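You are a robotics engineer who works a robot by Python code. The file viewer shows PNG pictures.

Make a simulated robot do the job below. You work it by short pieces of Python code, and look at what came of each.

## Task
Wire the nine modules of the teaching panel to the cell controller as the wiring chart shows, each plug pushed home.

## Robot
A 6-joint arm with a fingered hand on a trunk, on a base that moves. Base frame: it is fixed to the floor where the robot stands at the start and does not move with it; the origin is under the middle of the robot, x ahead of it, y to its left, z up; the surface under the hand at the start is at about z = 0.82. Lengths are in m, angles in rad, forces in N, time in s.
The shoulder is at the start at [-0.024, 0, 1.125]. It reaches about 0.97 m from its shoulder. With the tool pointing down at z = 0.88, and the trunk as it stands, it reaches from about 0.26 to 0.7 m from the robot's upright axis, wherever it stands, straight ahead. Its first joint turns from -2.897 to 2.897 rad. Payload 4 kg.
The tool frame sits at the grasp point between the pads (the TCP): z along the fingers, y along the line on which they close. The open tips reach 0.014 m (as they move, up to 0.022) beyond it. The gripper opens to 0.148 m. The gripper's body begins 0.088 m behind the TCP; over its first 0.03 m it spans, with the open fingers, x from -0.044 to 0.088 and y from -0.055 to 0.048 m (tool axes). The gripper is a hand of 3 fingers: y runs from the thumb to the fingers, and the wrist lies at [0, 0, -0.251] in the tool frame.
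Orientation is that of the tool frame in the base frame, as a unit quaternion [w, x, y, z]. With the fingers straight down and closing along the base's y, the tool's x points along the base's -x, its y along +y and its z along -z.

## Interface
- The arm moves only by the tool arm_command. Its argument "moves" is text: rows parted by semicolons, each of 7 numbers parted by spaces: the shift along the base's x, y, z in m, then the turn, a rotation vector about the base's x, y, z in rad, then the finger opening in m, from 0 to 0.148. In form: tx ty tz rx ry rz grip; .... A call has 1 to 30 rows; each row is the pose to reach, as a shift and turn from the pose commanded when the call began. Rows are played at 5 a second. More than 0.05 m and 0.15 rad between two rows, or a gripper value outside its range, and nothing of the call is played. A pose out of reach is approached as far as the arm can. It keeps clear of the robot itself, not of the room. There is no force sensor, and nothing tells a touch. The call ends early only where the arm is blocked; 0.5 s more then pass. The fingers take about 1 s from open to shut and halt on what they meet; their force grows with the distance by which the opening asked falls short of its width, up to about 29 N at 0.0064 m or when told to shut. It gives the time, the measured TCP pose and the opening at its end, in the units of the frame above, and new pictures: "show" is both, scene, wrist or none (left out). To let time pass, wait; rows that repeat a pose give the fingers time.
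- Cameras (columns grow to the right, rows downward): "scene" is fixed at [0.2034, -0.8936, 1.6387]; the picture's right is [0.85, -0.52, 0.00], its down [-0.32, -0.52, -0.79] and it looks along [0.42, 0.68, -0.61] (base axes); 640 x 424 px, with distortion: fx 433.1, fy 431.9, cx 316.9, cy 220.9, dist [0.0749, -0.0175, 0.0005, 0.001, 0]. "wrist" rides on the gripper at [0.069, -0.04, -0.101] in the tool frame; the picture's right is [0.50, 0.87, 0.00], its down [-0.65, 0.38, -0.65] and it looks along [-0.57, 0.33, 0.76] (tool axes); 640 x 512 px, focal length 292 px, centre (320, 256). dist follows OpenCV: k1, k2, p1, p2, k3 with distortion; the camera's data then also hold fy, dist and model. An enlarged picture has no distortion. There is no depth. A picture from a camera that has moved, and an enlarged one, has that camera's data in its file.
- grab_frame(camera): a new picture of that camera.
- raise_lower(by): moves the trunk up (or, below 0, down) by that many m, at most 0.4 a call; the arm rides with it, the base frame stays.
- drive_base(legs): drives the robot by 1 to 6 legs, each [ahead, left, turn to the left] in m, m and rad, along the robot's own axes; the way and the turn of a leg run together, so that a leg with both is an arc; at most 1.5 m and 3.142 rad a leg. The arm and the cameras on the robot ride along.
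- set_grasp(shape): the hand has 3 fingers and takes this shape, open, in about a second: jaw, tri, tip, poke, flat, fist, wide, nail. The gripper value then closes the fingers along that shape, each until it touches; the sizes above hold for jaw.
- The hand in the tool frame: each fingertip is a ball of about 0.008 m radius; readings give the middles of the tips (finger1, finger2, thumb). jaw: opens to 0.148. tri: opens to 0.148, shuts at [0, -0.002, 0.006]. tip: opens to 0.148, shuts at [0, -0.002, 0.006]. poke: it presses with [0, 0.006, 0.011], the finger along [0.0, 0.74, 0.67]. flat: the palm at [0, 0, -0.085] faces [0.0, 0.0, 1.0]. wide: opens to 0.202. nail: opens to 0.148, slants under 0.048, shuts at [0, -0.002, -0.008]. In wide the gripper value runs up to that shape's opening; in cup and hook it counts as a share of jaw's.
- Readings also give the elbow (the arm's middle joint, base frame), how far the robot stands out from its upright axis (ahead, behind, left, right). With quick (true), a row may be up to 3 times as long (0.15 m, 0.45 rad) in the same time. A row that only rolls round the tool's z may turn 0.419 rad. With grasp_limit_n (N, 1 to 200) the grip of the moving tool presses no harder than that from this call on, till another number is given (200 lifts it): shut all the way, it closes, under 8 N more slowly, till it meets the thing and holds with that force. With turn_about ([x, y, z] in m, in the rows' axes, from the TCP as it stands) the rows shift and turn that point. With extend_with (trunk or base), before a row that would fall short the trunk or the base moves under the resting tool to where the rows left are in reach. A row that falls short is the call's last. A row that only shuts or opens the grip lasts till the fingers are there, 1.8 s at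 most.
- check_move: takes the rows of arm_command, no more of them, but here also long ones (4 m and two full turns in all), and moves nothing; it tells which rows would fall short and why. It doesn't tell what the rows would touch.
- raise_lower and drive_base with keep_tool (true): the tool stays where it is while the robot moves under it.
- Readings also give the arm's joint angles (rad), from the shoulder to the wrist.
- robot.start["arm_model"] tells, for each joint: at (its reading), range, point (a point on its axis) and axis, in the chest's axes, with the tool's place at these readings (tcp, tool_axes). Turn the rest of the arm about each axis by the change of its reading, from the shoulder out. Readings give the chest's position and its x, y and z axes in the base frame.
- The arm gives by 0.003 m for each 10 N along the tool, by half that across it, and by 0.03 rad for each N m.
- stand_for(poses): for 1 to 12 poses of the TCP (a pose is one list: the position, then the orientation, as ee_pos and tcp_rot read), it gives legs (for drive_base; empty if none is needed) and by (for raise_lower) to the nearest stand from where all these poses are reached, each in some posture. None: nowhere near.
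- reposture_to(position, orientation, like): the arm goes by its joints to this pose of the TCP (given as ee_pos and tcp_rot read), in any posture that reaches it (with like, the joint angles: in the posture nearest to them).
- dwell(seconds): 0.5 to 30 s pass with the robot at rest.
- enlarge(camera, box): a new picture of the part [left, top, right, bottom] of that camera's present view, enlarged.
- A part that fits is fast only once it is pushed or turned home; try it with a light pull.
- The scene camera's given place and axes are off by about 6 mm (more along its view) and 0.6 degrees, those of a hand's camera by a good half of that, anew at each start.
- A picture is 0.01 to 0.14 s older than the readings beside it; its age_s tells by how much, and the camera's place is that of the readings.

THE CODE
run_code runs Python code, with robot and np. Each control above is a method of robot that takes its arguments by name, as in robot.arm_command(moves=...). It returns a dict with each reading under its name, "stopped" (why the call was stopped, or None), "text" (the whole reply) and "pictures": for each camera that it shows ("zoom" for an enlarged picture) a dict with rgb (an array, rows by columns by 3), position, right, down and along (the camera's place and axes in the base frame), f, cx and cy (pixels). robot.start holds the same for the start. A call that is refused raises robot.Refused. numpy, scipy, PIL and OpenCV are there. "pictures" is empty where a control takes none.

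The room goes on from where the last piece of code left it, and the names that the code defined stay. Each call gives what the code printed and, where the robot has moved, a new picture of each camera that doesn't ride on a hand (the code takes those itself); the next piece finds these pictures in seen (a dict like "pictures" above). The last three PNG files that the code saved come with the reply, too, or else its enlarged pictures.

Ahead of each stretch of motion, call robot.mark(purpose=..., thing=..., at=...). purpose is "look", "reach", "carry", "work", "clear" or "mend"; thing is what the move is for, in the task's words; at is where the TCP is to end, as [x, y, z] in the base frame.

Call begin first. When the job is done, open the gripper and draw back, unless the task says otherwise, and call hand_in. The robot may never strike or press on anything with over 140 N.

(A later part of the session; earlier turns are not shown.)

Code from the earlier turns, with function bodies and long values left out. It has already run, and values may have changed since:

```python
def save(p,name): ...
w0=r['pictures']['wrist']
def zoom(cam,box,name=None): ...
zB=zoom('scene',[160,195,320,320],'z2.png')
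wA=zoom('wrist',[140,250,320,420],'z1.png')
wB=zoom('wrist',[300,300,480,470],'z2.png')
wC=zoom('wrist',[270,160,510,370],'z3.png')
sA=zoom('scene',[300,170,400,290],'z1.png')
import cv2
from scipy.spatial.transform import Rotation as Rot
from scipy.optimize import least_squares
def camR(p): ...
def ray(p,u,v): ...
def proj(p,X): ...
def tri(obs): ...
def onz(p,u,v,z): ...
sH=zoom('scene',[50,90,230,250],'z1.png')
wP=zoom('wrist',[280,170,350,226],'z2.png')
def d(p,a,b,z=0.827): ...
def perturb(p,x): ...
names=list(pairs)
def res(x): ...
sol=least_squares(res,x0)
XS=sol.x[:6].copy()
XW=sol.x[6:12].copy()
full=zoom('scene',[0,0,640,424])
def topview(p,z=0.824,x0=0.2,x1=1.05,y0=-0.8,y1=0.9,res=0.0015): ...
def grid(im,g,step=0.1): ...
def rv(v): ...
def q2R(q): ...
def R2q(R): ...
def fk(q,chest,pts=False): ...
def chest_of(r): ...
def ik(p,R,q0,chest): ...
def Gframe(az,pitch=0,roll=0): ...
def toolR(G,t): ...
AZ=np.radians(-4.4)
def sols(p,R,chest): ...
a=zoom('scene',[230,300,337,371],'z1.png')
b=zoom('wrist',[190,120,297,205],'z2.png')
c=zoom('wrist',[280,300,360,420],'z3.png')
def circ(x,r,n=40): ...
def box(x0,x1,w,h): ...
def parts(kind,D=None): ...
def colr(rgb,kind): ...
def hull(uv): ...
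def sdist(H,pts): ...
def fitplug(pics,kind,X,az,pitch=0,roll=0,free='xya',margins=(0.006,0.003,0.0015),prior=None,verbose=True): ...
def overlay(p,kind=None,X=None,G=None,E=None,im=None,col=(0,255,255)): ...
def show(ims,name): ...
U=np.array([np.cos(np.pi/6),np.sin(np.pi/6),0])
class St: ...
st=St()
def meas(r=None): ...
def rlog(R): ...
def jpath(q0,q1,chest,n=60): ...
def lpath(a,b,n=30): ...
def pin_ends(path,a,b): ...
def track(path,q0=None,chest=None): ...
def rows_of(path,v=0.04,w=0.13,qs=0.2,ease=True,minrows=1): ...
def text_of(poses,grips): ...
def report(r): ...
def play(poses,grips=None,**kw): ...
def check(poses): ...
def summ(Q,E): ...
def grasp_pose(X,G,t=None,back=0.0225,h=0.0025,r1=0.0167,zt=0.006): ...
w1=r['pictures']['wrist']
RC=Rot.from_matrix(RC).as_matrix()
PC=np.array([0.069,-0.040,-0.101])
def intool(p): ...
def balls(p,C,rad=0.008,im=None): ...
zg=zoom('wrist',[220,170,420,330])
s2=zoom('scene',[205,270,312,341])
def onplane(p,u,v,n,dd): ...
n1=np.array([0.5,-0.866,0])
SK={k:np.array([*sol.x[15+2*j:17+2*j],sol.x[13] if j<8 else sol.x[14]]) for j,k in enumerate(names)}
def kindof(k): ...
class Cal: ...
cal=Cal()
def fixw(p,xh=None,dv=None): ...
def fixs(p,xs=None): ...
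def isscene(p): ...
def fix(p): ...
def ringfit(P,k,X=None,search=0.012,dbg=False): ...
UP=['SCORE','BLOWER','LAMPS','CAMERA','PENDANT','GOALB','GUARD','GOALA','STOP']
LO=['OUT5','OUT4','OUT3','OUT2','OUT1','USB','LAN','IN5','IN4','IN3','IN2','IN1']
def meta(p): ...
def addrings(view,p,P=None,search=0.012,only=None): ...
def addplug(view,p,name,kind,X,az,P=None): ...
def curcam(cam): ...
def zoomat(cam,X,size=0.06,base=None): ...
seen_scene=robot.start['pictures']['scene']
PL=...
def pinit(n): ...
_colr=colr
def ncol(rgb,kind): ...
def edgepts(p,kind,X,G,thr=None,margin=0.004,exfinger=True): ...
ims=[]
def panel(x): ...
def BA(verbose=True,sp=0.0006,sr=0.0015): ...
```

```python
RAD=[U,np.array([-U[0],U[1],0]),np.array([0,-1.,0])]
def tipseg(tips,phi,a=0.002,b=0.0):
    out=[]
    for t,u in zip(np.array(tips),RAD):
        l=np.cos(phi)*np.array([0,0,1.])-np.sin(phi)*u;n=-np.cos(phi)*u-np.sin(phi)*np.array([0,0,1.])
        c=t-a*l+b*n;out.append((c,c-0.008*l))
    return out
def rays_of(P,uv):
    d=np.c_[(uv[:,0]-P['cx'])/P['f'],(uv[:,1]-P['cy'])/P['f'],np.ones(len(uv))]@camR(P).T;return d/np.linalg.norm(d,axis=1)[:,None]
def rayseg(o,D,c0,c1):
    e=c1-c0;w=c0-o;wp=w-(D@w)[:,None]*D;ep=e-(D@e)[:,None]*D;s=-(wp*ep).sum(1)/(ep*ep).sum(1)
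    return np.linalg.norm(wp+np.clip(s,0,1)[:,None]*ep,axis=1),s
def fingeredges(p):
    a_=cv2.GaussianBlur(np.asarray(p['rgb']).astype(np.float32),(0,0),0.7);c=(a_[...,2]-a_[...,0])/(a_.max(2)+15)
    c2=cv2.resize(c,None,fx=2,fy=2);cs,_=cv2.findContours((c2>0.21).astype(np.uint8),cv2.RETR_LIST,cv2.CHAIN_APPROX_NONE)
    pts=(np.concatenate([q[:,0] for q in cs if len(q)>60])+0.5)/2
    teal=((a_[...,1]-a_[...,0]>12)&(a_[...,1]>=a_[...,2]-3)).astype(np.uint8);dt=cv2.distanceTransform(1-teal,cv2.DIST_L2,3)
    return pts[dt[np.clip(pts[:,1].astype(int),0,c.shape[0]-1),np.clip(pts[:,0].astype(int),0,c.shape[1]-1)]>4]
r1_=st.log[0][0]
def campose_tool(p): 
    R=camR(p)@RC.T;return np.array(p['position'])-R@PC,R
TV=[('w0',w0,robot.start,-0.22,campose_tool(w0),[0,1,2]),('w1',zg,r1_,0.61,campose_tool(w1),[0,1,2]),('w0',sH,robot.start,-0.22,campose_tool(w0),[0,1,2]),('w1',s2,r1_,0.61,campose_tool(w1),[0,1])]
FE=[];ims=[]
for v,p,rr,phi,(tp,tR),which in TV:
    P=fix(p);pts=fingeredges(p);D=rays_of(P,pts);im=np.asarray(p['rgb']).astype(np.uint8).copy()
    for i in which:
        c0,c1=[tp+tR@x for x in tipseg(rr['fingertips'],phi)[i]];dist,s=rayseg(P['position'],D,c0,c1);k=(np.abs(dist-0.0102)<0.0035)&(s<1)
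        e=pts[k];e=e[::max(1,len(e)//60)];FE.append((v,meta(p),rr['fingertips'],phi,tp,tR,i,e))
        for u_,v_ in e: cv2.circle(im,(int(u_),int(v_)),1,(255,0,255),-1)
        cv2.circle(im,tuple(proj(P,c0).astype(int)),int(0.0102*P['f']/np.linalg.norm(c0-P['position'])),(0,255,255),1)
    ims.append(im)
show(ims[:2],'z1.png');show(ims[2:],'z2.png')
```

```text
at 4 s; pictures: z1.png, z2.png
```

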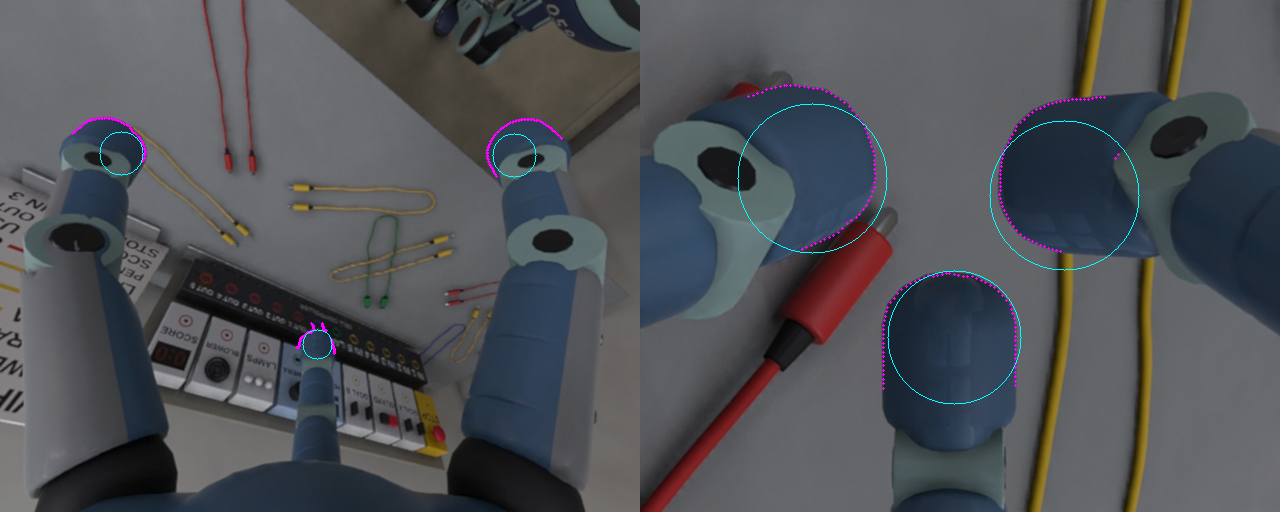

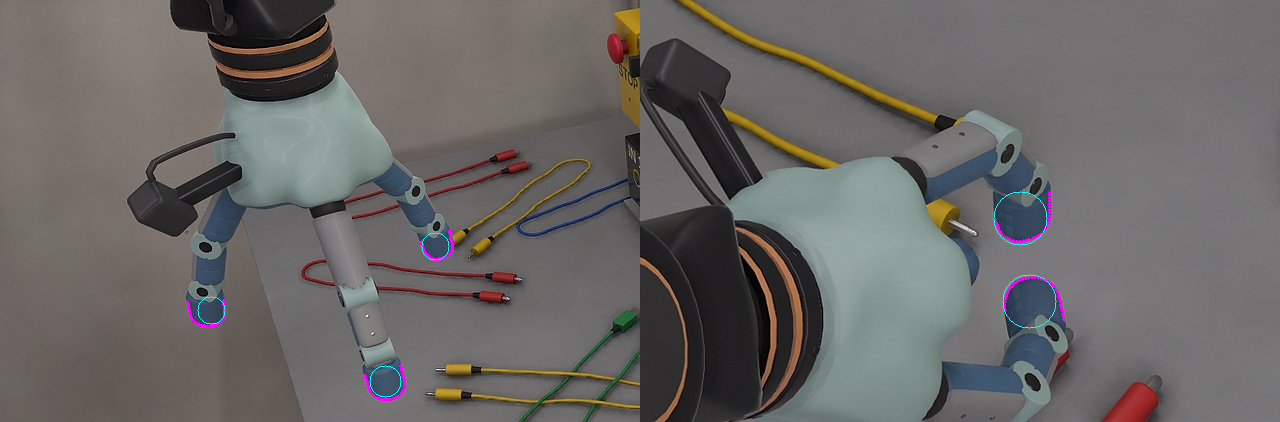

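```python
_th=np.linspace(0,2*np.pi,28,endpoint=False)
def tipmesh(t,u,phi,sh,ln=0.008):
    a_,b_,wx,wn,hd=sh;z_=np.array([0,0,1.]);l=np.cos(phi)*z_-np.sin(phi)*u;n=-np.cos(phi)*u-np.sin(phi)*z_;s=np.cross(z_,u);c=np.array(t)-a_*l+b_*n
    ring=np.outer(np.cos(_th),s)*wx+np.outer(np.sin(_th),n)*wn
    return np.concatenate([c-ln*l+ring]+[c+ring*np.cos(e)+l*hd*np.sin(e) for e in np.linspace(0,1.5,8)])
cal.sh=np.array([0.0,-0.001,0.0103,0.0103,0.009,-0.22,0.61])
def fingres(xs,xh,dv,sh):
    r=[]
    for v,p,tips_,phi,tp,tR,i,e in FE:
        if v=='w0' and i==1 and not isscene(p):continue
        d_=dv[v];P=fixs(p,xs) if isscene(p) else fixw(p,xh,d_)
        M=tp+tipmesh(tips_[i],RAD[i],sh[5] if v=='w0' else sh[6],sh[:5],0.012)@tR.T
        cp=tp+tR@PC;M=cp+d_[:3]+(M-cp)@rv(d_[3:]).T
        dep=(M.mean(0)-P['position'])@P['along'];r.append(sdist(hull(proj(P,M)),e)*dep/P['f']/(0.0004*np.sqrt(len(e)/4)))
    return np.concatenate(r+[(sh[5:]-[-0.22,0.61])/0.1])
def BA(verbose=True,sp=0.0006,sr=0.0015,fing=True):
    views=sorted({o[0] for o in cal.obs if o[0]!='s'});pn_=sorted({o[2] for o in cal.obs if o[2] not in SK})
    def un(x):
        dv={v:x[29+6*i:35+6*i] for i,v in enumerate(views)};j=29+6*len(views)
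        P=panel(x[12:21]);P.update({n:np.r_[x[j+2*i:j+2*i+2],x[21]] for i,n in enumerate(pn_)});return dv,P
    groups={}
    for v,p,k,uv in cal.obs: groups.setdefault((v,p['f'],p['cx'],p['cy']),(v,p,[],[]));g=groups[(v,p['f'],p['cx'],p['cy'])];g[2].append(k);g[3].append(uv)
    def f(x,raw=False):
        dv,P=un(x);r=[x[:3]/0.006,x[3:6]/0.0105,x[6:9]/0.0035,x[9:12]/0.007,[(x[21]-0.8265)/0.005]]+[np.r_[d_[:3]/sp,d_[3:]/sr] for d_ in dv.values()];out=[]
        for v,p,ks,uvs in groups.values():
            Q=fixs(p,x[:6]) if v=='s' else fixw(p,x[6:12],dv[v]);X=np.array([P[k] for k in ks]);dep=(X-Q['position'])@Q['along']
            e=(proj(Q,X)-np.array(uvs))*dep[:,None]/p['f'];sig=np.array([0.0001+0.0002*d_ if k in SK else 0.0002+0.0004*d_ for k,d_ in zip(ks,dep)])
            r.append((e/sig[:,None]).ravel());out+=[(v,k,ee*1000) for k,ee in zip(ks,e)]
        r.append(fingres(x[:6],x[6:12],dv,x[22:29]))
        return out if raw else np.concatenate(r)
    x0=np.concatenate([cal.xs,cal.xh,cal.pan,[cal.zp],cal.sh]+[cal.dv.get(v,np.zeros(6)) for v in views]+[cal.pts[n][:2] for n in pn_])
    s=least_squares(f,x0,loss='soft_l1',f_scale=2,x_scale=0.001,max_nfev=30);x=s.x;dv,P=un(x)
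    cal.xs,cal.xh,cal.pan,cal.zp,cal.dv,cal.sh=x[:6],x[6:12],x[12:21],x[21],dv,x[22:29];cal.az=x[12]
    SK.update({k:P[k] for k in SK});cal.pts.update({n:P[n] for n in pn_});sd=np.sqrt(np.diag(np.linalg.inv(s.jac.T@s.jac)))
    if verbose:
        print('xs',x[:6],'\nxh',x[6:12],'sd',sd[6:12],'\npan',x[12:22],'\nsd ',sd[12:22],'\nsh',cal.sh,sd[22:29]);print({v:np.round(d_*1000,1).tolist() for v,d_ in list(dv.items())[-4:]})
        R_=f(x,True);print('rms mm',np.sqrt(np.mean([e@e for _,_,e in R_])),'worst',[(v,k,np.round(e,2).tolist()) for v,k,e in sorted(R_,key=lambda t:-t[2]@t[2])[:5]])
BA();print(cal.pts['R1a'])
ims=[]
for v,p,rr,phi,(tp,tR),which in TV:
    P=fix(p);im=np.asarray(p['rgb']).astype(np.uint8).copy()
    for i in which:
        M=tp+tipmesh(rr['fingertips'][i],RAD[i],cal.sh[5] if v=='w0' else cal.sh[6],cal.sh[:5])@tR.T
        cv2.polylines(im,[((hull(proj(P,M))-0.5)*16).astype(np.int32)],True,(0,255,255),1,cv2.LINE_AA,4)
    ims.append(im)
show(ims[:2],'z1.png');show(ims[2:],'z2.png')
```

```text
xs [ 0.0096  0.0058  0.0039 -0.0094 -0.0055 -0.009 ] 
xh [ 0.0019 -0.0011  0.0005  0.007  -0.0009 -0.001 ] sd [0.0002 0.0003 0.0004 0.0014 0.0014 0.0013] 
pan [-0.0728  0.7378  0.0168  1.0056  0.0781  0.8955  0.0561  0.     -0.      0.8268] 
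sd  [0.0018 0.0013 0.0012 0.0007 0.0002 0.0009 0.0002 0.0002 0.0002 0.001 ] 
sh [ 0.001  -0.0021  0.01    0.0101  0.0083 -0.1735  0.6583] [0.0007 0.0003 0.0002 0.0001 0.0009 0.044  0.0622]
{'w0': [-0.1, -0.4, 0.1, -1.4, -0.3, -0.6], 'w1': [0.0, 0.3, -0.1, 0.3, 0.3, 0.2]}
rms mm 0.11744556674160567 worst [('s', 'R2b', [-0.57, -0.29]), ('s', 'R2a', [-0.47, -0.2]), ('w0', 'R2b', [-0.22, 0.03]), ('s', 'USB', [0.02, 0.2]), ('s', 'USB', [0.02, 0.19])]
[ 0.4667 -0.2994  0.8268]
at 4 s; pictures: z1.png, z2.png
```

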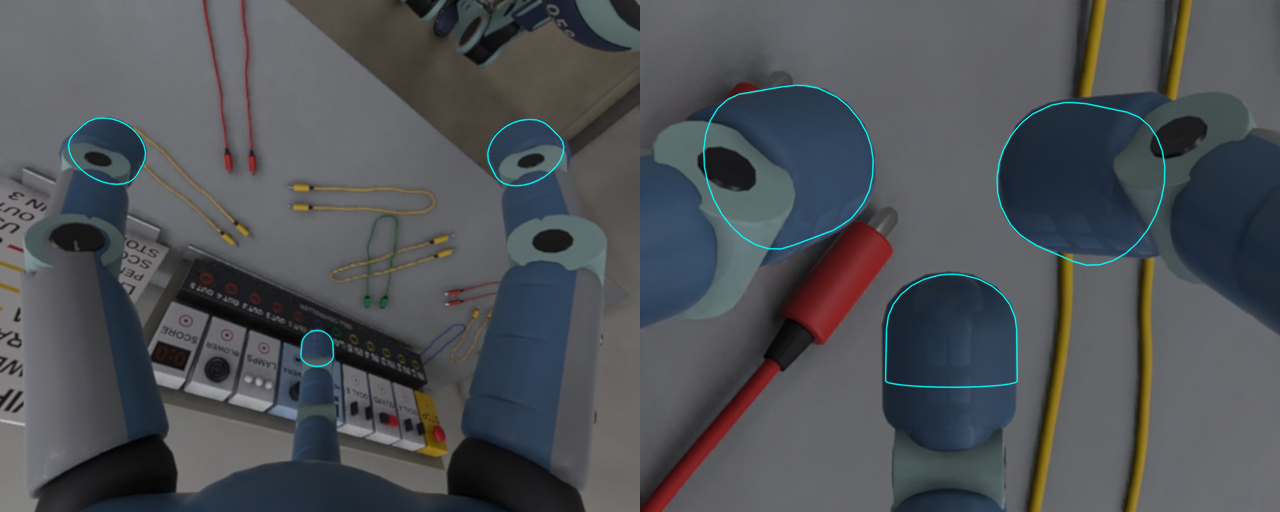

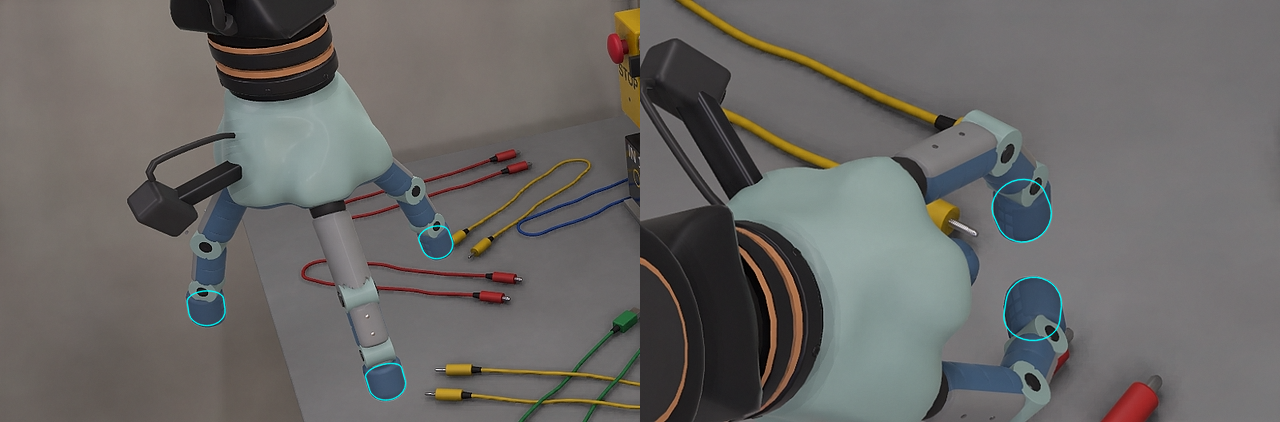

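```python
T=np.radians(56)
def phi_of(r): return np.interp(r,[0.008,0.018,0.082],[0.76,0.658,-0.17])
def tipmeshes(tips):
    return [tipmesh(t,u,phi_of(np.array(t)@u),cal.sh[:5]) for t,u in zip(tips,RAD)]
def tips_r(r1,r2,r3,z=0.004): return [RAD[0]*r1+[0,0,z],RAD[1]*r2+[0,0,z],RAD[2]*r3+[0,0,z]]
def geom(tips,t=None):
    R=toolR(np.eye(3),T if t is None else t);M=[m@R.T for m in tipmeshes(tips)]
    i2=M[1][M[1][:,1].argmax()];i3=M[2][M[2][:,1].argmin()]
    return dict(f2=i2,th=i3,gap=i3[1]-i2[1],mid=(i2+i3)/2,low=min(M[1][:,2].min(),M[2][:,2].min()),toplow=M[0][:,2].min(),front=M[0][:,0].max())
for tp in (st.r['fingertips'],tips_r(0.008,0.0151,0.0188),tips_r(0.008,0.017,0.017),tips_r(0.023,0.023,0.026)): print({k:np.round(v*1000,1) for k,v in geom(tp).items()})
ZT=cal.zp-0.0063
Gp=Gframe(np.radians(25.7));Xp=cal.pts['R1a']+0.014*Gp[:,0]
g_=geom(tips_r(0.008,0.0151,0.0188))
gp=(Xp-0.024*Gp[:,0]-Gp@np.r_[g_['mid'][:2],0],toolR(Gp,T));gp[0][2]=ZT+0.0005-g_['low'];print(gp[0])
pre=(gp[0]+[0,0,0.02],gp[1])
rows,Q,E=rows_of(lpath((st.p,st.R),pre),v=0.025);summ(Q,E)
r=play(rows,[0.044]*len(rows));print(r['fingertips'],{k:np.round(v*1000,1) for k,v in geom(r['fingertips']).items()})
p=zoomat('wrist',Xp-0.014*Gp[:,0],0.08);w=fitplug([fix(p)],'red',Xp,np.radians(25.7));print(Xp)
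ps=zoomat('scene',Xp)
show([overlay(fix(p),'red',w['X'],w['G'],w['E'][0]),overlay(fix(ps),'red',w['X'],w['G'])],'z1.png')
```

```text
{'f2': array([-4. , -6.9, -9.5]), 'th': array([ -4.1,   9.7, -12. ]), 'gap': np.float64(16.6), 'mid': array([ -4.1,   1.4, -10.7]), 'low': np.float64(-21.9), 'toplow': np.float64(4.4), 'front': np.float64(23.7)}
{'f2': array([-3.2, -5.5, -9.6]), 'th': array([ -4. ,   8.7, -11.2]), 'gap': np.float64(14.2), 'mid': array([ -3.6,   1.6, -10.4]), 'low': np.float64(-21.2), 'toplow': np.float64(-2.6), 'front': np.float64(19.6)}
{'f2': array([ -3.6,  -7.1, -10.4]), 'th': array([ -3.6,   7.1, -10.4]), 'gap': np.float64(14.3), 'mid': array([ -3.6,   0. , -10.4]), 'low': np.float64(-20.4), 'toplow': np.float64(-2.6), 'front': np.float64(19.6)}
{'f2': array([ -5. , -12.3, -13.1]), 'th': array([ -5.6,  14.9, -14.4]), 'gap': np.float64(27.1), 'mid': array([ -5.3,   1.3, -13.8]), 'low': np.float64(-24.0), 'toplow': np.float64(10.0), 'front': np.float64(27.5)}
[ 0.4616 -0.3036  0.8422]
q start [52, 43, 0, 105, 83, 57, -86] end [52, 51, 0, 102, 90, 60, -93] min|q6| 57 limit margin 42 ikerr 0.0000
t 5.8 stopped: None pos [ 0.461  -0.3038  0.8626] err mm [-0.6 -0.2  0.4] deg [-0.13  0.24  0.15] gap 0.0446 q [52, 50, 0, 102, 89, 59, -93]
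[[0.0257, 0.0153, 0.0072], [-0.0261, 0.0143, 0.005], [0.0, -0.0299, 0.006]] {'f2': array([ -5.9, -17.8, -17.2]), 'th': array([ -4.8,  18.2, -17.3]), 'gap': np.float64(36.0), 'mid': array([ -5.4,   0.2, -17.3]), 'low': np.float64(-26.7), 'toplow': np.float64(13.9), 'front': np.float64(33.8)}
red front [ 0.4802 -0.2931  0.8268] az 26.2 pitch 0.0 roll 0.0 med res mm 0.04 [256] {}
[ 0.4793 -0.2933  0.8268]
at 6 s; pictures: scene, z1.png
```

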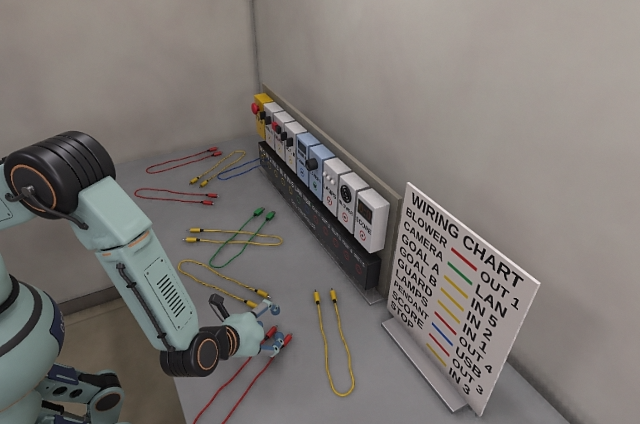

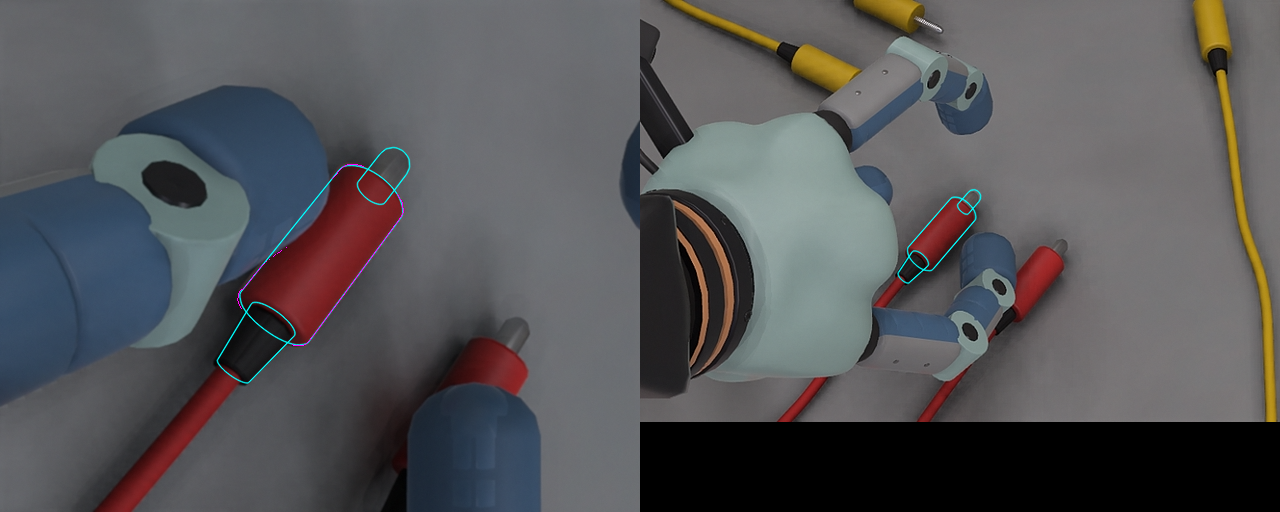

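```python
Xp=np.array([0.4798,-0.2932,0.8268]);Gp=Gframe(np.radians(26))
g_=geom(tips_r(0.008,0.016,0.016));print(g_)
gp=(Xp-0.024*Gp[:,0]-Gp@np.r_[g_['mid'][:2],0],toolR(Gp,T));gp[0][2]=ZT+0.0005-g_['low'];print(gp[0])
r=play([(gp[0]+[0,0,0.015],gp[1]),(gp[0]+[0,0,0.011],gp[1])],[0.036]*2);print(r['fingertips'],{k:np.round(v*1000,1) for k,v in geom(r['fingertips']).items()})
p=zoomat('wrist',Xp-0.014*Gp[:,0],0.08);w=fitplug([fix(p)],'red',Xp,np.radians(25.7));print(Xp)
ps=zoomat('scene',Xp)
def drawtips(P,im,r=None,pose=None):
    r=r or st.r;tp,tR=pose or meas(r)
    for m in tipmeshes(r['fingertips']): cv2.polylines(im,[((hull(proj(P,tp+m@tR.T))-0.5)*16).astype(np.int32)],True,(255,255,0),1,cv2.LINE_AA,4)
    return im
show([drawtips(fix(p),overlay(fix(p),'red',w['X'],w['G'],w['E'][0])),drawtips(fix(ps),overlay(fix(ps),'red',w['X'],w['G']))],'z1.png')
print(campose_tool(p)[0])
```

```text
{'f2': array([-0.0034, -0.0063, -0.01  ]), 'th': array([-0.0034,  0.0063, -0.01  ]), 'gap': np.float64(0.012585838325813743), 'mid': array([-0.0034,  0.    , -0.01  ]), 'low': np.float64(-0.020021078834102916), 'toplow': np.float64(-0.002575425699195904), 'front': np.float64(0.019605936350614656)}
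[ 0.4613 -0.3022  0.8411]
t 6.6 stopped: None pos [ 0.4617 -0.3036  0.8526] err mm [ 0.4 -1.4  0.5] deg [-0.13  0.24 -0.15] gap 0.0314 q [51, 52, 0, 102, 90, 59, -94]
[[0.013, 0.0078, 0.0028], [-0.0143, 0.0082, 0.0029], [0.0001, -0.0196, 0.0041]] {'f2': array([-4.5, -6.7, -9.6]), 'th': array([ -4.1,   9.4, -11.5]), 'gap': np.float64(16.1), 'mid': array([ -4.3,   1.4, -10.6]), 'low': np.float64(-21.5), 'toplow': np.float64(4.1), 'front': np.float64(22.4)}
red front [ 0.4822 -0.2953  0.8268] az 25.9 pitch 0.0 roll 0.0 med res mm 0.05 [363] {}
[ 0.4798 -0.2932  0.8268]
[ 0.4619 -0.3039  0.8541]
at 7 s; pictures: scene, z1.png
```

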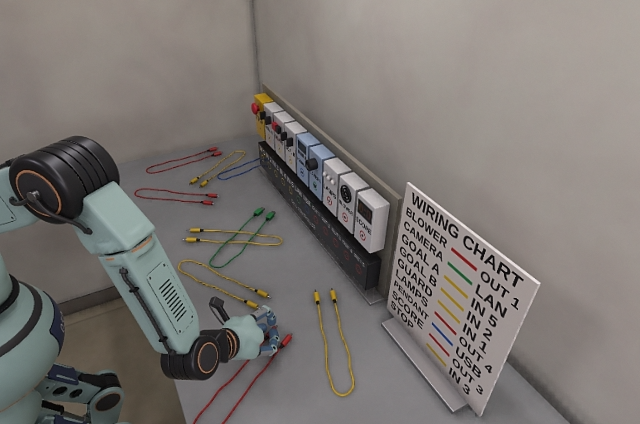

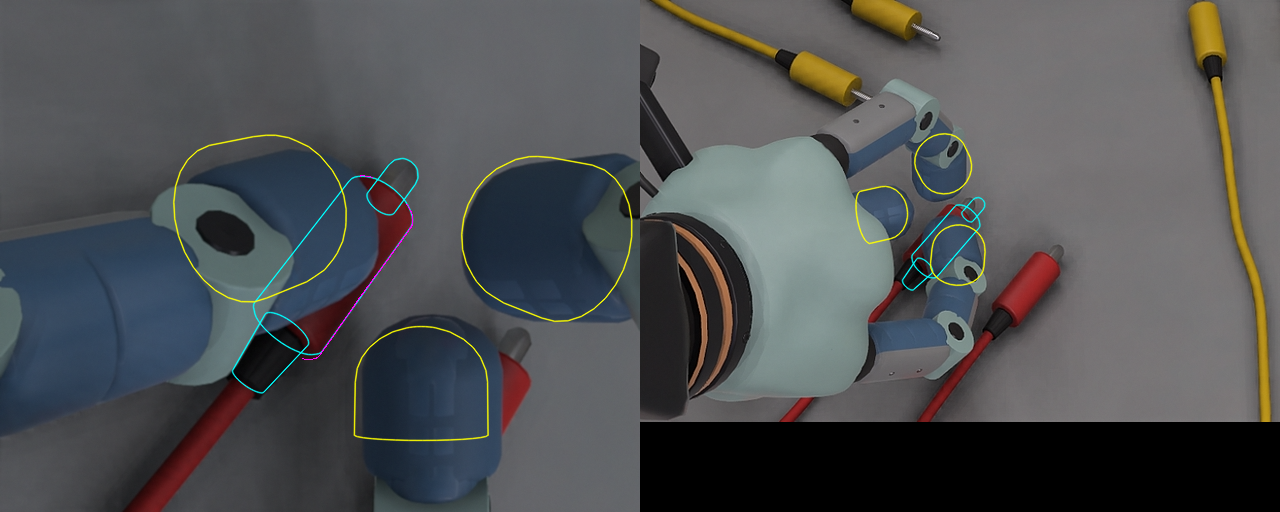

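```python
r=robot.check_move(moves='0 0 0 0 0 0 0.036');print(r)
r=robot.grab_frame(camera='wrist');print({k:v for k,v in r.items() if k!='pictures'});w2=r['pictures']['wrist'];print(campose_tool(w2),meas(),w2['age_s'])
print(st.r['text'])
p=zoomat('wrist',Xp-0.014*Gp[:,0],0.08);ps=zoomat('scene',Xp)
show([drawtips(fix(p),overlay(fix(p),'red',Xp,Gp),pose=campose_tool(p)),drawtips(fix(ps),overlay(fix(ps),'red',Xp,Gp),pose=campose_tool(p))],'z1.png')
```

```text
{'stopped': None, 'text': 'every row is in reach\nfingertips at the last pose, as now bent (base frame): [[0.472, -0.298, 0.864], [0.466, -0.316, 0.844], [0.452, -0.289, 0.842]]', 'every row is in reach': '', 'fingertips at the last pose, as now bent (base frame)': [[0.472, -0.298, 0.864], [0.466, -0.316, 0.844], [0.452, -0.289, 0.842]], 'pictures': {}}
{'stopped': None, 'text': 'taken', 'taken': ''}
(array([ 0.4619, -0.3039,  0.8541]), array([[ 0.2228,  0.6306,  0.7434],
       [ 0.6602, -0.6586,  0.3609],
       [ 0.7172,  0.4106, -0.5631]])) (array([ 0.4617, -0.3036,  0.8526]), array([[ 0.2208,  0.631 ,  0.7437],
       [ 0.6627, -0.6565,  0.3602],
       [ 0.7156,  0.4133, -0.5631]])) 0.028
time: 6.6
ee_pos: [0.4617, -0.3036, 0.8526]
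tcp_rot: [0.017, 0.781, 0.414, 0.467]
finger_gap: 0.0314
shape: jaw
fingertips: [[0.013, 0.0078, 0.0028], [-0.0143, 0.0082, 0.0029], [0.0001, -0.0196, 0.0041]]
joint angles: [0.897, 0.902, 0.0, 1.784, 1.571, 1.033, -1.639]
elbow: [0.2002, -0.2454, 1.2989]
joints allow a turn about the tool's z of: [4.538, -1.222]
trunk travel left (down, up): [-0.275, 0.042]
robot x, y, heading: [-0.0038, 0.0005, 0.003]
stands out: [0.486, 0.278, 0.351, 0.459]
chest position: [-0.0542, 0.001, 1.1306]
chest axes: [[0.9912, 0.0, -0.1322], [0.0, 1.0, 0.0], [0.1322, 0.0, 0.9912]]
at 7 s; pictures: scene, z1.png
```

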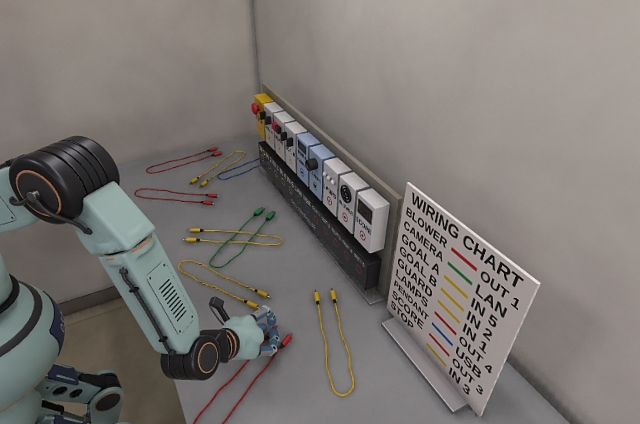

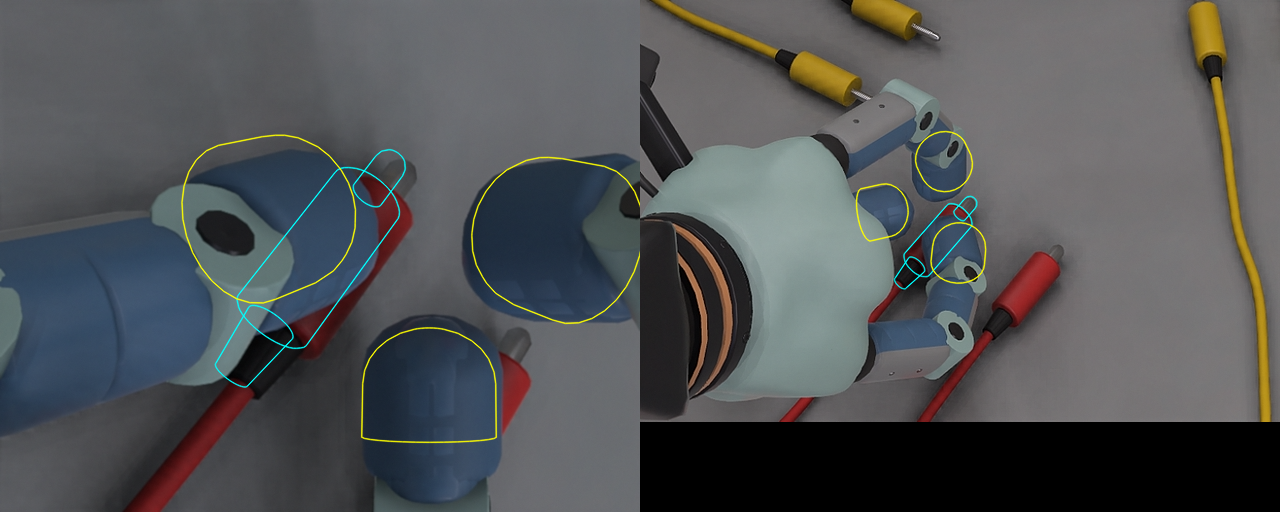

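```python
r=robot.dwell(seconds=0.5);st.r=r;report(r);print(r['fingertips'])
p=zoomat('wrist',Xp-0.014*Gp[:,0],0.08);ps=zoomat('scene',Xp);print(campose_tool(p)[0])
show([drawtips(fix(p),overlay(fix(p),'red',Xp,Gp),pose=campose_tool(p)),drawtips(fix(ps),overlay(fix(ps),'red',Xp,Gp),pose=(st.p,st.R))],'z1.png')
```

```text
t 7.1 stopped: None pos [ 0.4618 -0.3037  0.8529] err mm [ 0.5 -1.5  0.8] deg [-0.13  0.24 -0.15] gap 0.035 q [51, 52, 0, 102, 90, 59, -94]
[[0.0228, 0.0143, 0.0062], [-0.0231, 0.0133, 0.0057], [-0.0004, -0.026, 0.0059]]
[ 0.462  -0.3039  0.8543]
at 7 s; pictures: scene, z1.png
```

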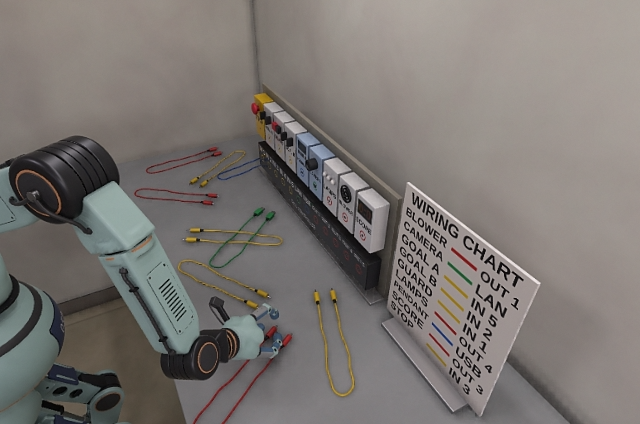

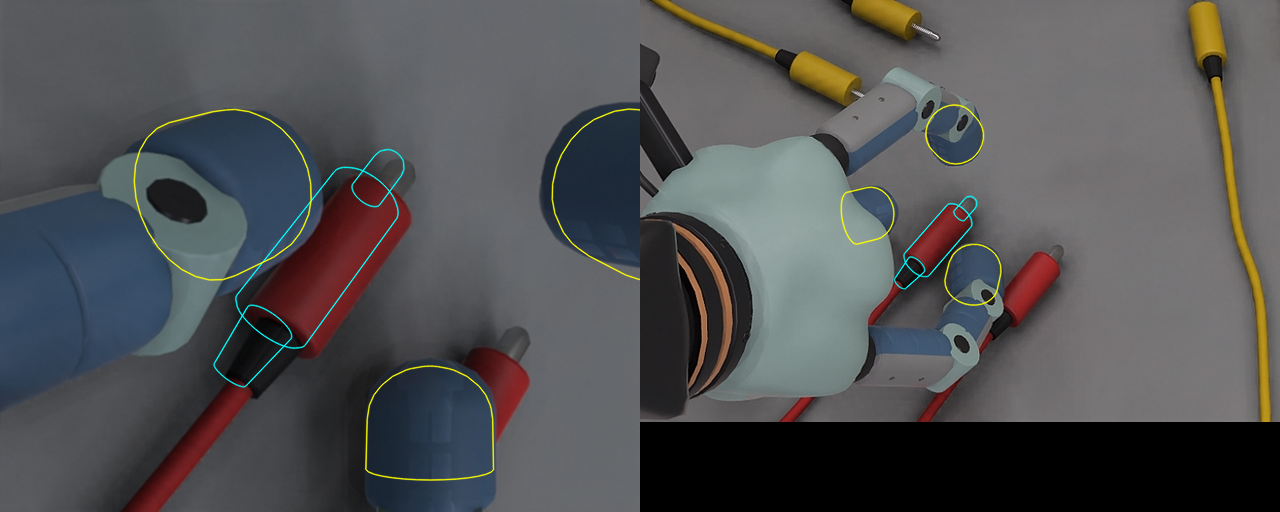

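```python
def repose(p,pose):
    q=dict(p);q['position']=pose[0]+pose[1]@PC;q['right'],q['down'],q['along']=(pose[1]@RC).T;return q
r2_=st.r;w2=curcam('wrist');save(w2,'z2.png')
print(addrings('w2',zoomat('wrist',SK['OUT4'],0.16),search=0.01))
for n in('Y1b','Y0a','Y0b','R1a'):
    k,_,az=pinit(n);p_=zoomat('wrist',cal.pts[n],0.07);addplug('w2',p_,n,k,cal.pts[n]+0.014*Gframe(az)[:,0],az)
FE=[f_ for f_ in FE if f_[0]=='w0']
zg2=zoom('wrist',[200,160,440,352]);ims=[]
for p_,which in((zg2,[0,1,2]),(ps,[0,1])):
    tp,tR=campose_tool(w2);P=fix(p_);pts=fingeredges(p_);D=rays_of(P,pts);im=np.asarray(p_['rgb']).astype(np.uint8).copy()
    for i in which:
        c0,c1=[tp+tR@x for x in tipseg(r2_['fingertips'],0.55,0.001,-0.0015)[i]];dist,s=rayseg(P['position'],D,c0,c1);k=(np.abs(dist-0.0095)<0.003)&(s<1)
        e=pts[k];e=e[::max(1,len(e)//60)];FE.append(('w2',meta(p_),r2_['fingertips'],0.55,tp,tR,i,e))
        for u_,v_ in e: cv2.circle(im,(int(u_),int(v_)),1,(255,0,255),-1)
    ims.append(im)
show(ims,'z1.png')
BA(sp=0.001,sr=0.002)
def truepose(v,w):
    tp,tR=campose_tool(w);d_=cal.dv[v];cp=np.array(w['position']);Rr=rv(d_[3:]);return cp+d_[:3]+Rr@(tp-cp),Rr@tR
for v,w,rr,cm in(('w0',w0,robot.start,(np.array([0.2937,-0.2612,1.2272]),np.diag([-1.,1,-1]))),('w1',w1,r1_,st.log[0][1:]),('w2',w2,r2_,(st.p,st.R))):
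    tp,tR=truepose(v,w)
    for nm,ps_ in(('cam',campose_tool(w)),('ee',meas(rr)),('cmd',cm),('fk',fk(rr['joint angles'],chest_of(rr)))): print(v,nm,np.round((ps_[0]-tp)*1000,1),np.round(np.degrees(rlog(ps_[1]@tR.T)),2))
print(cal.pts['R1a'])
```

```text
['OUT5', 'OUT4']
yellow front [ 0.4745 -0.2147  0.8268] az -61.8 pitch 0.0 roll 0.0 med res mm 0.15 [308] {}
yellow front [ 0.6623 -0.2703  0.8268] az 65.7 pitch 0.0 roll 0.0 med res mm 0.17 [304] {}
yellow front [ 0.6232 -0.2528  0.8268] az 66.0 pitch 0.0 roll 0.0 med res mm 0.17 [254] {}
red front [ 0.482  -0.2953  0.8268] az 26.3 pitch 0.0 roll 0.0 med res mm 0.08 [317] {}
xs [ 0.0089  0.0058  0.0032 -0.0092 -0.0063 -0.0104] 
xh [ 0.0018 -0.0017  0.0011  0.0058 -0.0003  0.0007] sd [0.0003 0.0003 0.0005 0.0016 0.0016 0.0014] 
pan [-0.0744  0.7386  0.0157  1.006   0.0781  0.8958  0.0561  0.0001  0.0001  0.8272] 
sd  [0.0019 0.0015 0.0015 0.0008 0.0003 0.0009 0.0002 0.0002 0.0002 0.001 ] 
sh [-0.0003 -0.002   0.01    0.0099  0.0083 -0.1858  0.7806] [0.0007 0.0003 0.0002 0.0002 0.0009 0.042  0.052 ]
{'w0': [0.4, -0.4, 1.0, -3.3, -0.4, -1.2], 'w1': [0.0, -0.3, 0.2, -0.2, -0.6, 0.1], 'w2': [-0.6, 0.5, -1.4, -1.1, 0.4, 0.8]}
rms mm 0.13560316288337432 worst [('s', 'R2b', [-0.65, -0.33]), ('s', 'R2a', [-0.53, -0.23]), ('w0', 'Y1b', [-0.28, -0.03]), ('w0', 'R1a', [-0.21, 0.14]), ('w0', 'R2b', [-0.24, 0.03])]
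w0 cam [-0.5  0.8 -0.9] [0.19 0.02 0.07]
w0 ee [-0.4  0.9 -2.5] [ 0.09 -0.01  0.02]
w0 cmd [-0.4  0.9 -1.7] [0.09 0.1  0.02]
w0 fk [-0.5  1.1 -1.3] [0.14 0.13 0.01]
w1 cam [-0.1  0.3 -0.2] [ 0.01  0.03 -0.01]
w1 ee [0.2 0.3 0.3] [0.03 0.05 0.01]
w1 cmd [-0.2  2.  -0.3] [-0.15 -0.04  0.23]
w1 fk [-0.5  1.7  0.6] [ 0.13  0.1  -0.  ]
w2 cam [ 0.7 -0.5  1.4] [ 0.06 -0.02 -0.04]
w2 ee [ 0.4 -0.3  0. ] [-0.1  -0.11  0.06]
w2 cmd [-0.1  1.2 -0.8] [ 0.03 -0.35  0.21]
w2 fk [-0.   1.3  0.5] [-0.01 -0.05 -0.04]
[ 0.4675 -0.3     0.8272]
at 7 s; pictures: z2.png, z1.png
```

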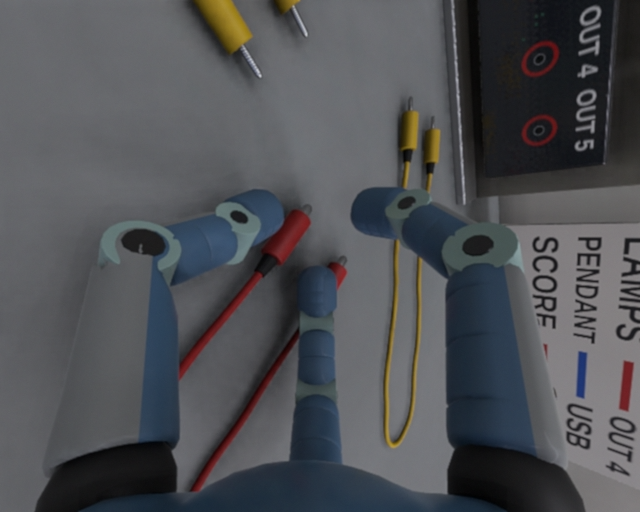

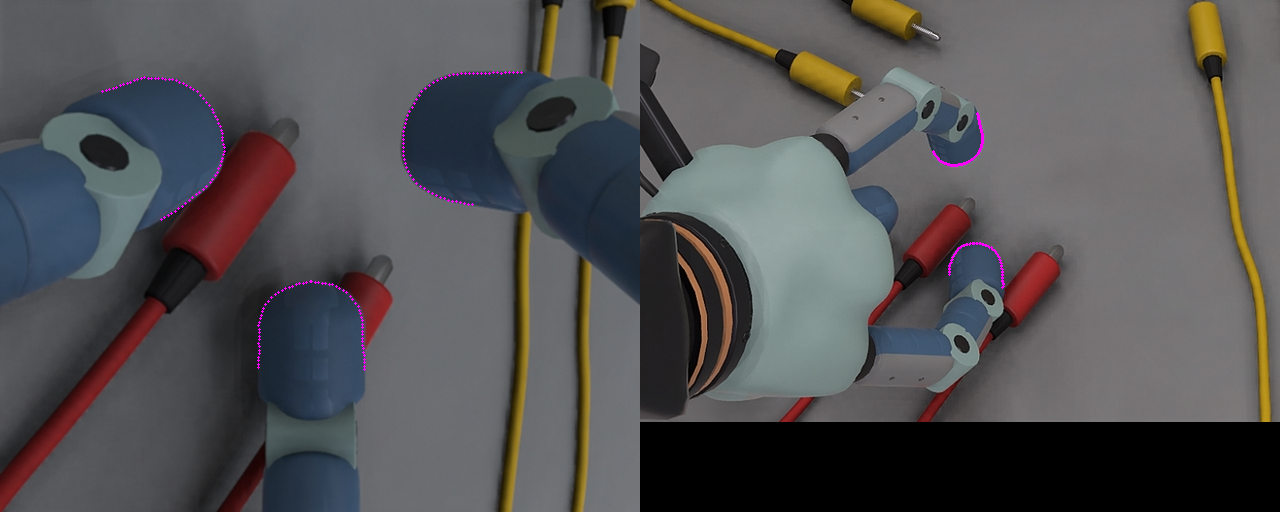

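```python
def wtool(p): return fixw(intool(p))
def joints(W,th,f1,off=0.0095):
    a_=[onplane(W,*uv,np.array([1.,0,0]),off) for uv in th];b_=[onplane(W,*uv,n1,off) for uv in f1]
    return [(round(-x[1],4),round(x[2],4)) for x in a_],[(round(x@U,4),round(x[2],4)) for x in b_]
for off in(0.008,0.0105,0.012):
    print(off,joints(wtool(zg2),[(240*0+104,152)],[(553,115)],off),joints(wtool(w2),[(238.5,216),(143,243)],[(407,203),(477,245)],off),'open',joints(wtool(w0),[(98,159),(78,237)],[(531,160),(552,240)],off))
R_=toolR(np.eye(3),T)
for r_,z_ in((0.045,-0.015),(0.058,-0.046)):
    print('pair joint',R_@(RAD[1]*r_+[0,0,z_]),'top',R_@(RAD[0]*r_+[0,0,z_]))
```

```text
0.008 ([(np.float64(0.0354), np.float64(-0.0127))], [(np.float64(0.042), np.float64(-0.009))]) ([(np.float64(0.0357), np.float64(-0.0123)), (np.float64(0.055), np.float64(-0.0401))], [(np.float64(0.0419), np.float64(-0.0088)), (np.float64(0.0533), np.float64(-0.0399))]) open ([(np.float64(0.0785), np.float64(-0.0148)), (np.float64(0.0667), np.float64(-0.0454))], [(np.float64(0.0782), np.float64(-0.0154)), (np.float64(0.0669), np.float64(-0.0467))])
0.0105 ([(np.float64(0.0355), np.float64(-0.0162))], [(np.float64(0.0419), np.float64(-0.0127))]) ([(np.float64(0.0358), np.float64(-0.0158)), (np.float64(0.0544), np.float64(-0.0425))], [(np.float64(0.0419), np.float64(-0.0126)), (np.float64(0.0528), np.float64(-0.0424))]) open ([(np.float64(0.0769), np.float64(-0.0181)), (np.float64(0.0656), np.float64(-0.0475))], [(np.float64(0.0767), np.float64(-0.0188)), (np.float64(0.0658), np.float64(-0.0489))])
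0.012 ([(np.float64(0.0356), np.float64(-0.0183))], [(np.float64(0.0419), np.float64(-0.0149))]) ([(np.float64(0.0358), np.float64(-0.0179)), (np.float64(0.054), np.float64(-0.0439))], [(np.float64(0.0418), np.float64(-0.0148)), (np.float64(0.0525), np.float64(-0.0438))]) open ([(np.float64(0.076), np.float64(-0.0202)), (np.float64(0.0649), np.float64(-0.0488))], [(np.float64(0.0758), np.float64(-0.0209)), (np.float64(0.0652), np.float64(-0.0502))])
pair joint [-0.025  -0.039  -0.0103] top [0.0127 0.     0.0457]
pair joint [-0.0544 -0.0502  0.0017] top [-0.0057  0.      0.0738]
at 7 s; pictures: none, as the robot has not moved
```

```python
def phi_of(r): return np.interp(r,[0.008,0.018,0.028,0.082],[0.80,0.70,0.62,-0.18])
ZT=cal.zp-0.0063
GC=geom(tips_r(0.008,0.016,0.016,0.0055));print(GC,geom(tips_r(0.0195,0.0195,0.0195,0.006)))
Gp=Gframe(np.radians(26));Xp=cal.pts['R1a']+0.014*Gp[:,0]
def gpose(X,G,back=0.024,clear=0.0003,GC_=None):
    g=GC_ or GC;p=X-back*G[:,0]-G@np.r_[g['mid'][0],0,0];p[2]=ZT+clear-g['low'];return p,toolR(G,T)
gp=gpose(Xp,Gp);tp,tR=truepose('w2',w2);off=st.p-tp;print(gp[0],off)
P_=lambda dz:(gp[0]+off+[0,0,dz],gp[1])
r=play([P_(z) for z in(0.011,0.011,0.0105,0.010,0.008,0.005,0.002)],[0.030,0.026,0.023,0.023,0.023,0.023,0.023]);print(r['fingertips'],{k:np.round(v*1000,1) for k,v in geom(r['fingertips']).items()})
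p=zoomat('wrist',Xp-0.014*Gp[:,0],0.07);ps=zoomat('scene',Xp);print(campose_tool(p)[0])
w=fitplug([fix(p)],'red',Xp,np.radians(26))
show([drawtips(fix(p),overlay(fix(p),'red',w['X'],w['G']),pose=campose_tool(p)),drawtips(fix(ps),overlay(fix(ps),'red',Xp,Gp),pose=(st.p-off,st.R))],'z1.png')
```

```text
{'f2': array([-0.0013, -0.0055, -0.0108]), 'th': array([-0.0013,  0.0055, -0.0108]), 'gap': np.float64(0.011096563851743877), 'mid': array([-0.0013,  0.    , -0.0108]), 'low': np.float64(-0.020945981152211936), 'toplow': np.float64(-0.0047171350619480265), 'front': np.float64(0.020902565913156586)} {'f2': array([-0.0017, -0.0086, -0.0127]), 'th': array([-0.0017,  0.0086, -0.0127]), 'gap': np.float64(0.01713449851545919), 'mid': array([-0.0017,  0.    , -0.0127]), 'low': np.float64(-0.022681241496573648), 'toplow': np.float64(0.004659962329472591), 'front': np.float64(0.027673253232644694)}
[ 0.4597 -0.3038  0.8421] [-0.0001  0.0012 -0.0008]
t 9.1 stopped: None pos [ 0.4596 -0.3034  0.8416] err mm [-0.  -0.8 -1.7] deg [-0.13  0.24 -0.15] gap 0.0238 q [51, 53, 0, 102, 90, 59, -95]
[[0.0174, 0.0095, 0.0064], [-0.017, 0.0092, 0.0053], [-0.0003, -0.019, 0.0058]] {'f2': array([ -2.5,  -8.1, -12.6]), 'th': array([ -1.9,   8. , -12.6]), 'gap': np.float64(16.1), 'mid': array([ -2.2,  -0.1, -12.6]), 'low': np.float64(-22.6), 'toplow': np.float64(4.7), 'front': np.float64(28.2)}
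[ 0.4602 -0.3044  0.844 ]
red front [ 0.4798 -0.295   0.8272] az 26.4 pitch 0.0 roll 0.0 med res mm 0.06 [260] {}
at 9 s; pictures: scene, z1.png
```

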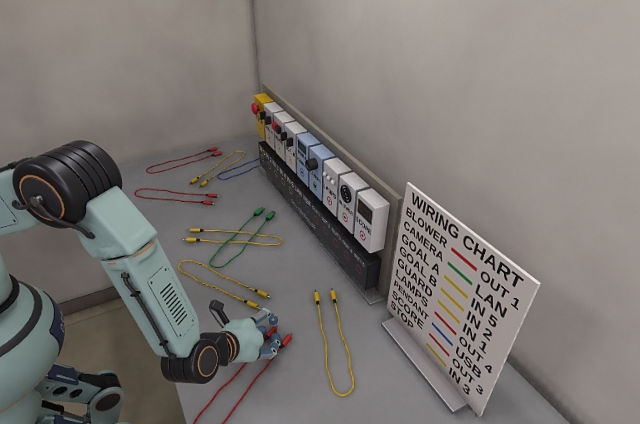

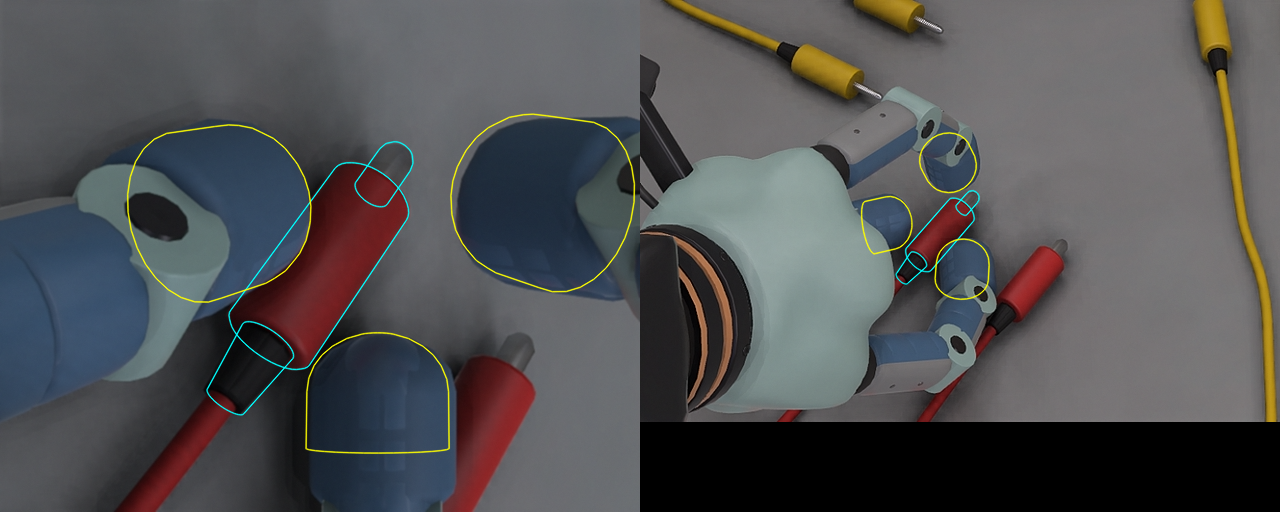

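```python
r=play([P_(0.001),P_(0.001),P_(0.001)],[0.0,0.0,0.0],grasp_limit_n=7);print(r['text'],{k:np.round(v*1000,1) for k,v in geom(r['fingertips']).items()})
p=zoomat('wrist',Xp-0.014*Gp[:,0],0.07);ps=zoomat('scene',Xp);print(campose_tool(p)[0])
w=fitplug([fix(p)],'red',Xp,np.radians(26))
show([drawtips(fix(p),overlay(fix(p),'red',w['X'],w['G']),pose=campose_tool(p)),drawtips(fix(ps),overlay(fix(ps),'red',Xp,Gp),pose=(st.p-off,st.R))],'z1.png')
```

```text
t 10.1 stopped: None pos [ 0.4605 -0.3029  0.8434] err mm [ 0.9 -0.3  1.1] deg [-0.07  0.29 -0.29] gap 0.0073 q [51, 53, 0, 102, 91, 59, -95]
time: 10.1
ee_pos: [0.4605, -0.3029, 0.8434]
tcp_rot: [0.017, 0.782, 0.413, 0.467]
finger_gap: 0.0073
shape: jaw
fingertips: [[0.0079, 0.0038, 0.0072], [-0.0116, 0.0074, 0.0062], [0.0004, -0.0131, 0.0064]]
joint angles: [0.897, 0.923, 0.0, 1.777, 1.58, 1.033, -1.656]
elbow: [0.2013, -0.2498, 1.2923]
joints allow a turn about the tool's z of: [4.538, -1.222]
trunk travel left (down, up): [-0.275, 0.042]
robot x, y, heading: [-0.0038, 0.0005, 0.003]
stands out: [0.481, 0.278, 0.351, 0.458]
chest position: [-0.0542, 0.0011, 1.1306]
chest axes: [[0.9912, 0.0, -0.1322], [0.0, 1.0, 0.0], [0.1322, 0.0, 0.9912]] {'f2': array([  1.9,  -3.9, -10.1]), 'th': array([  2.1,   3.2, -10.1]), 'gap': np.float64(7.1), 'mid': array([  2. ,  -0.3, -10.1]), 'low': np.float64(-20.0), 'toplow': np.float64(-5.0), 'front': np.float64(22.7)}
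[ 0.4602 -0.3048  0.843 ]
red front [ 0.481  -0.296   0.8272] az 25.7 pitch 0.0 roll 0.0 med res mm 0.08 [260] {}
at 10 s; pictures: scene, z1.png
```

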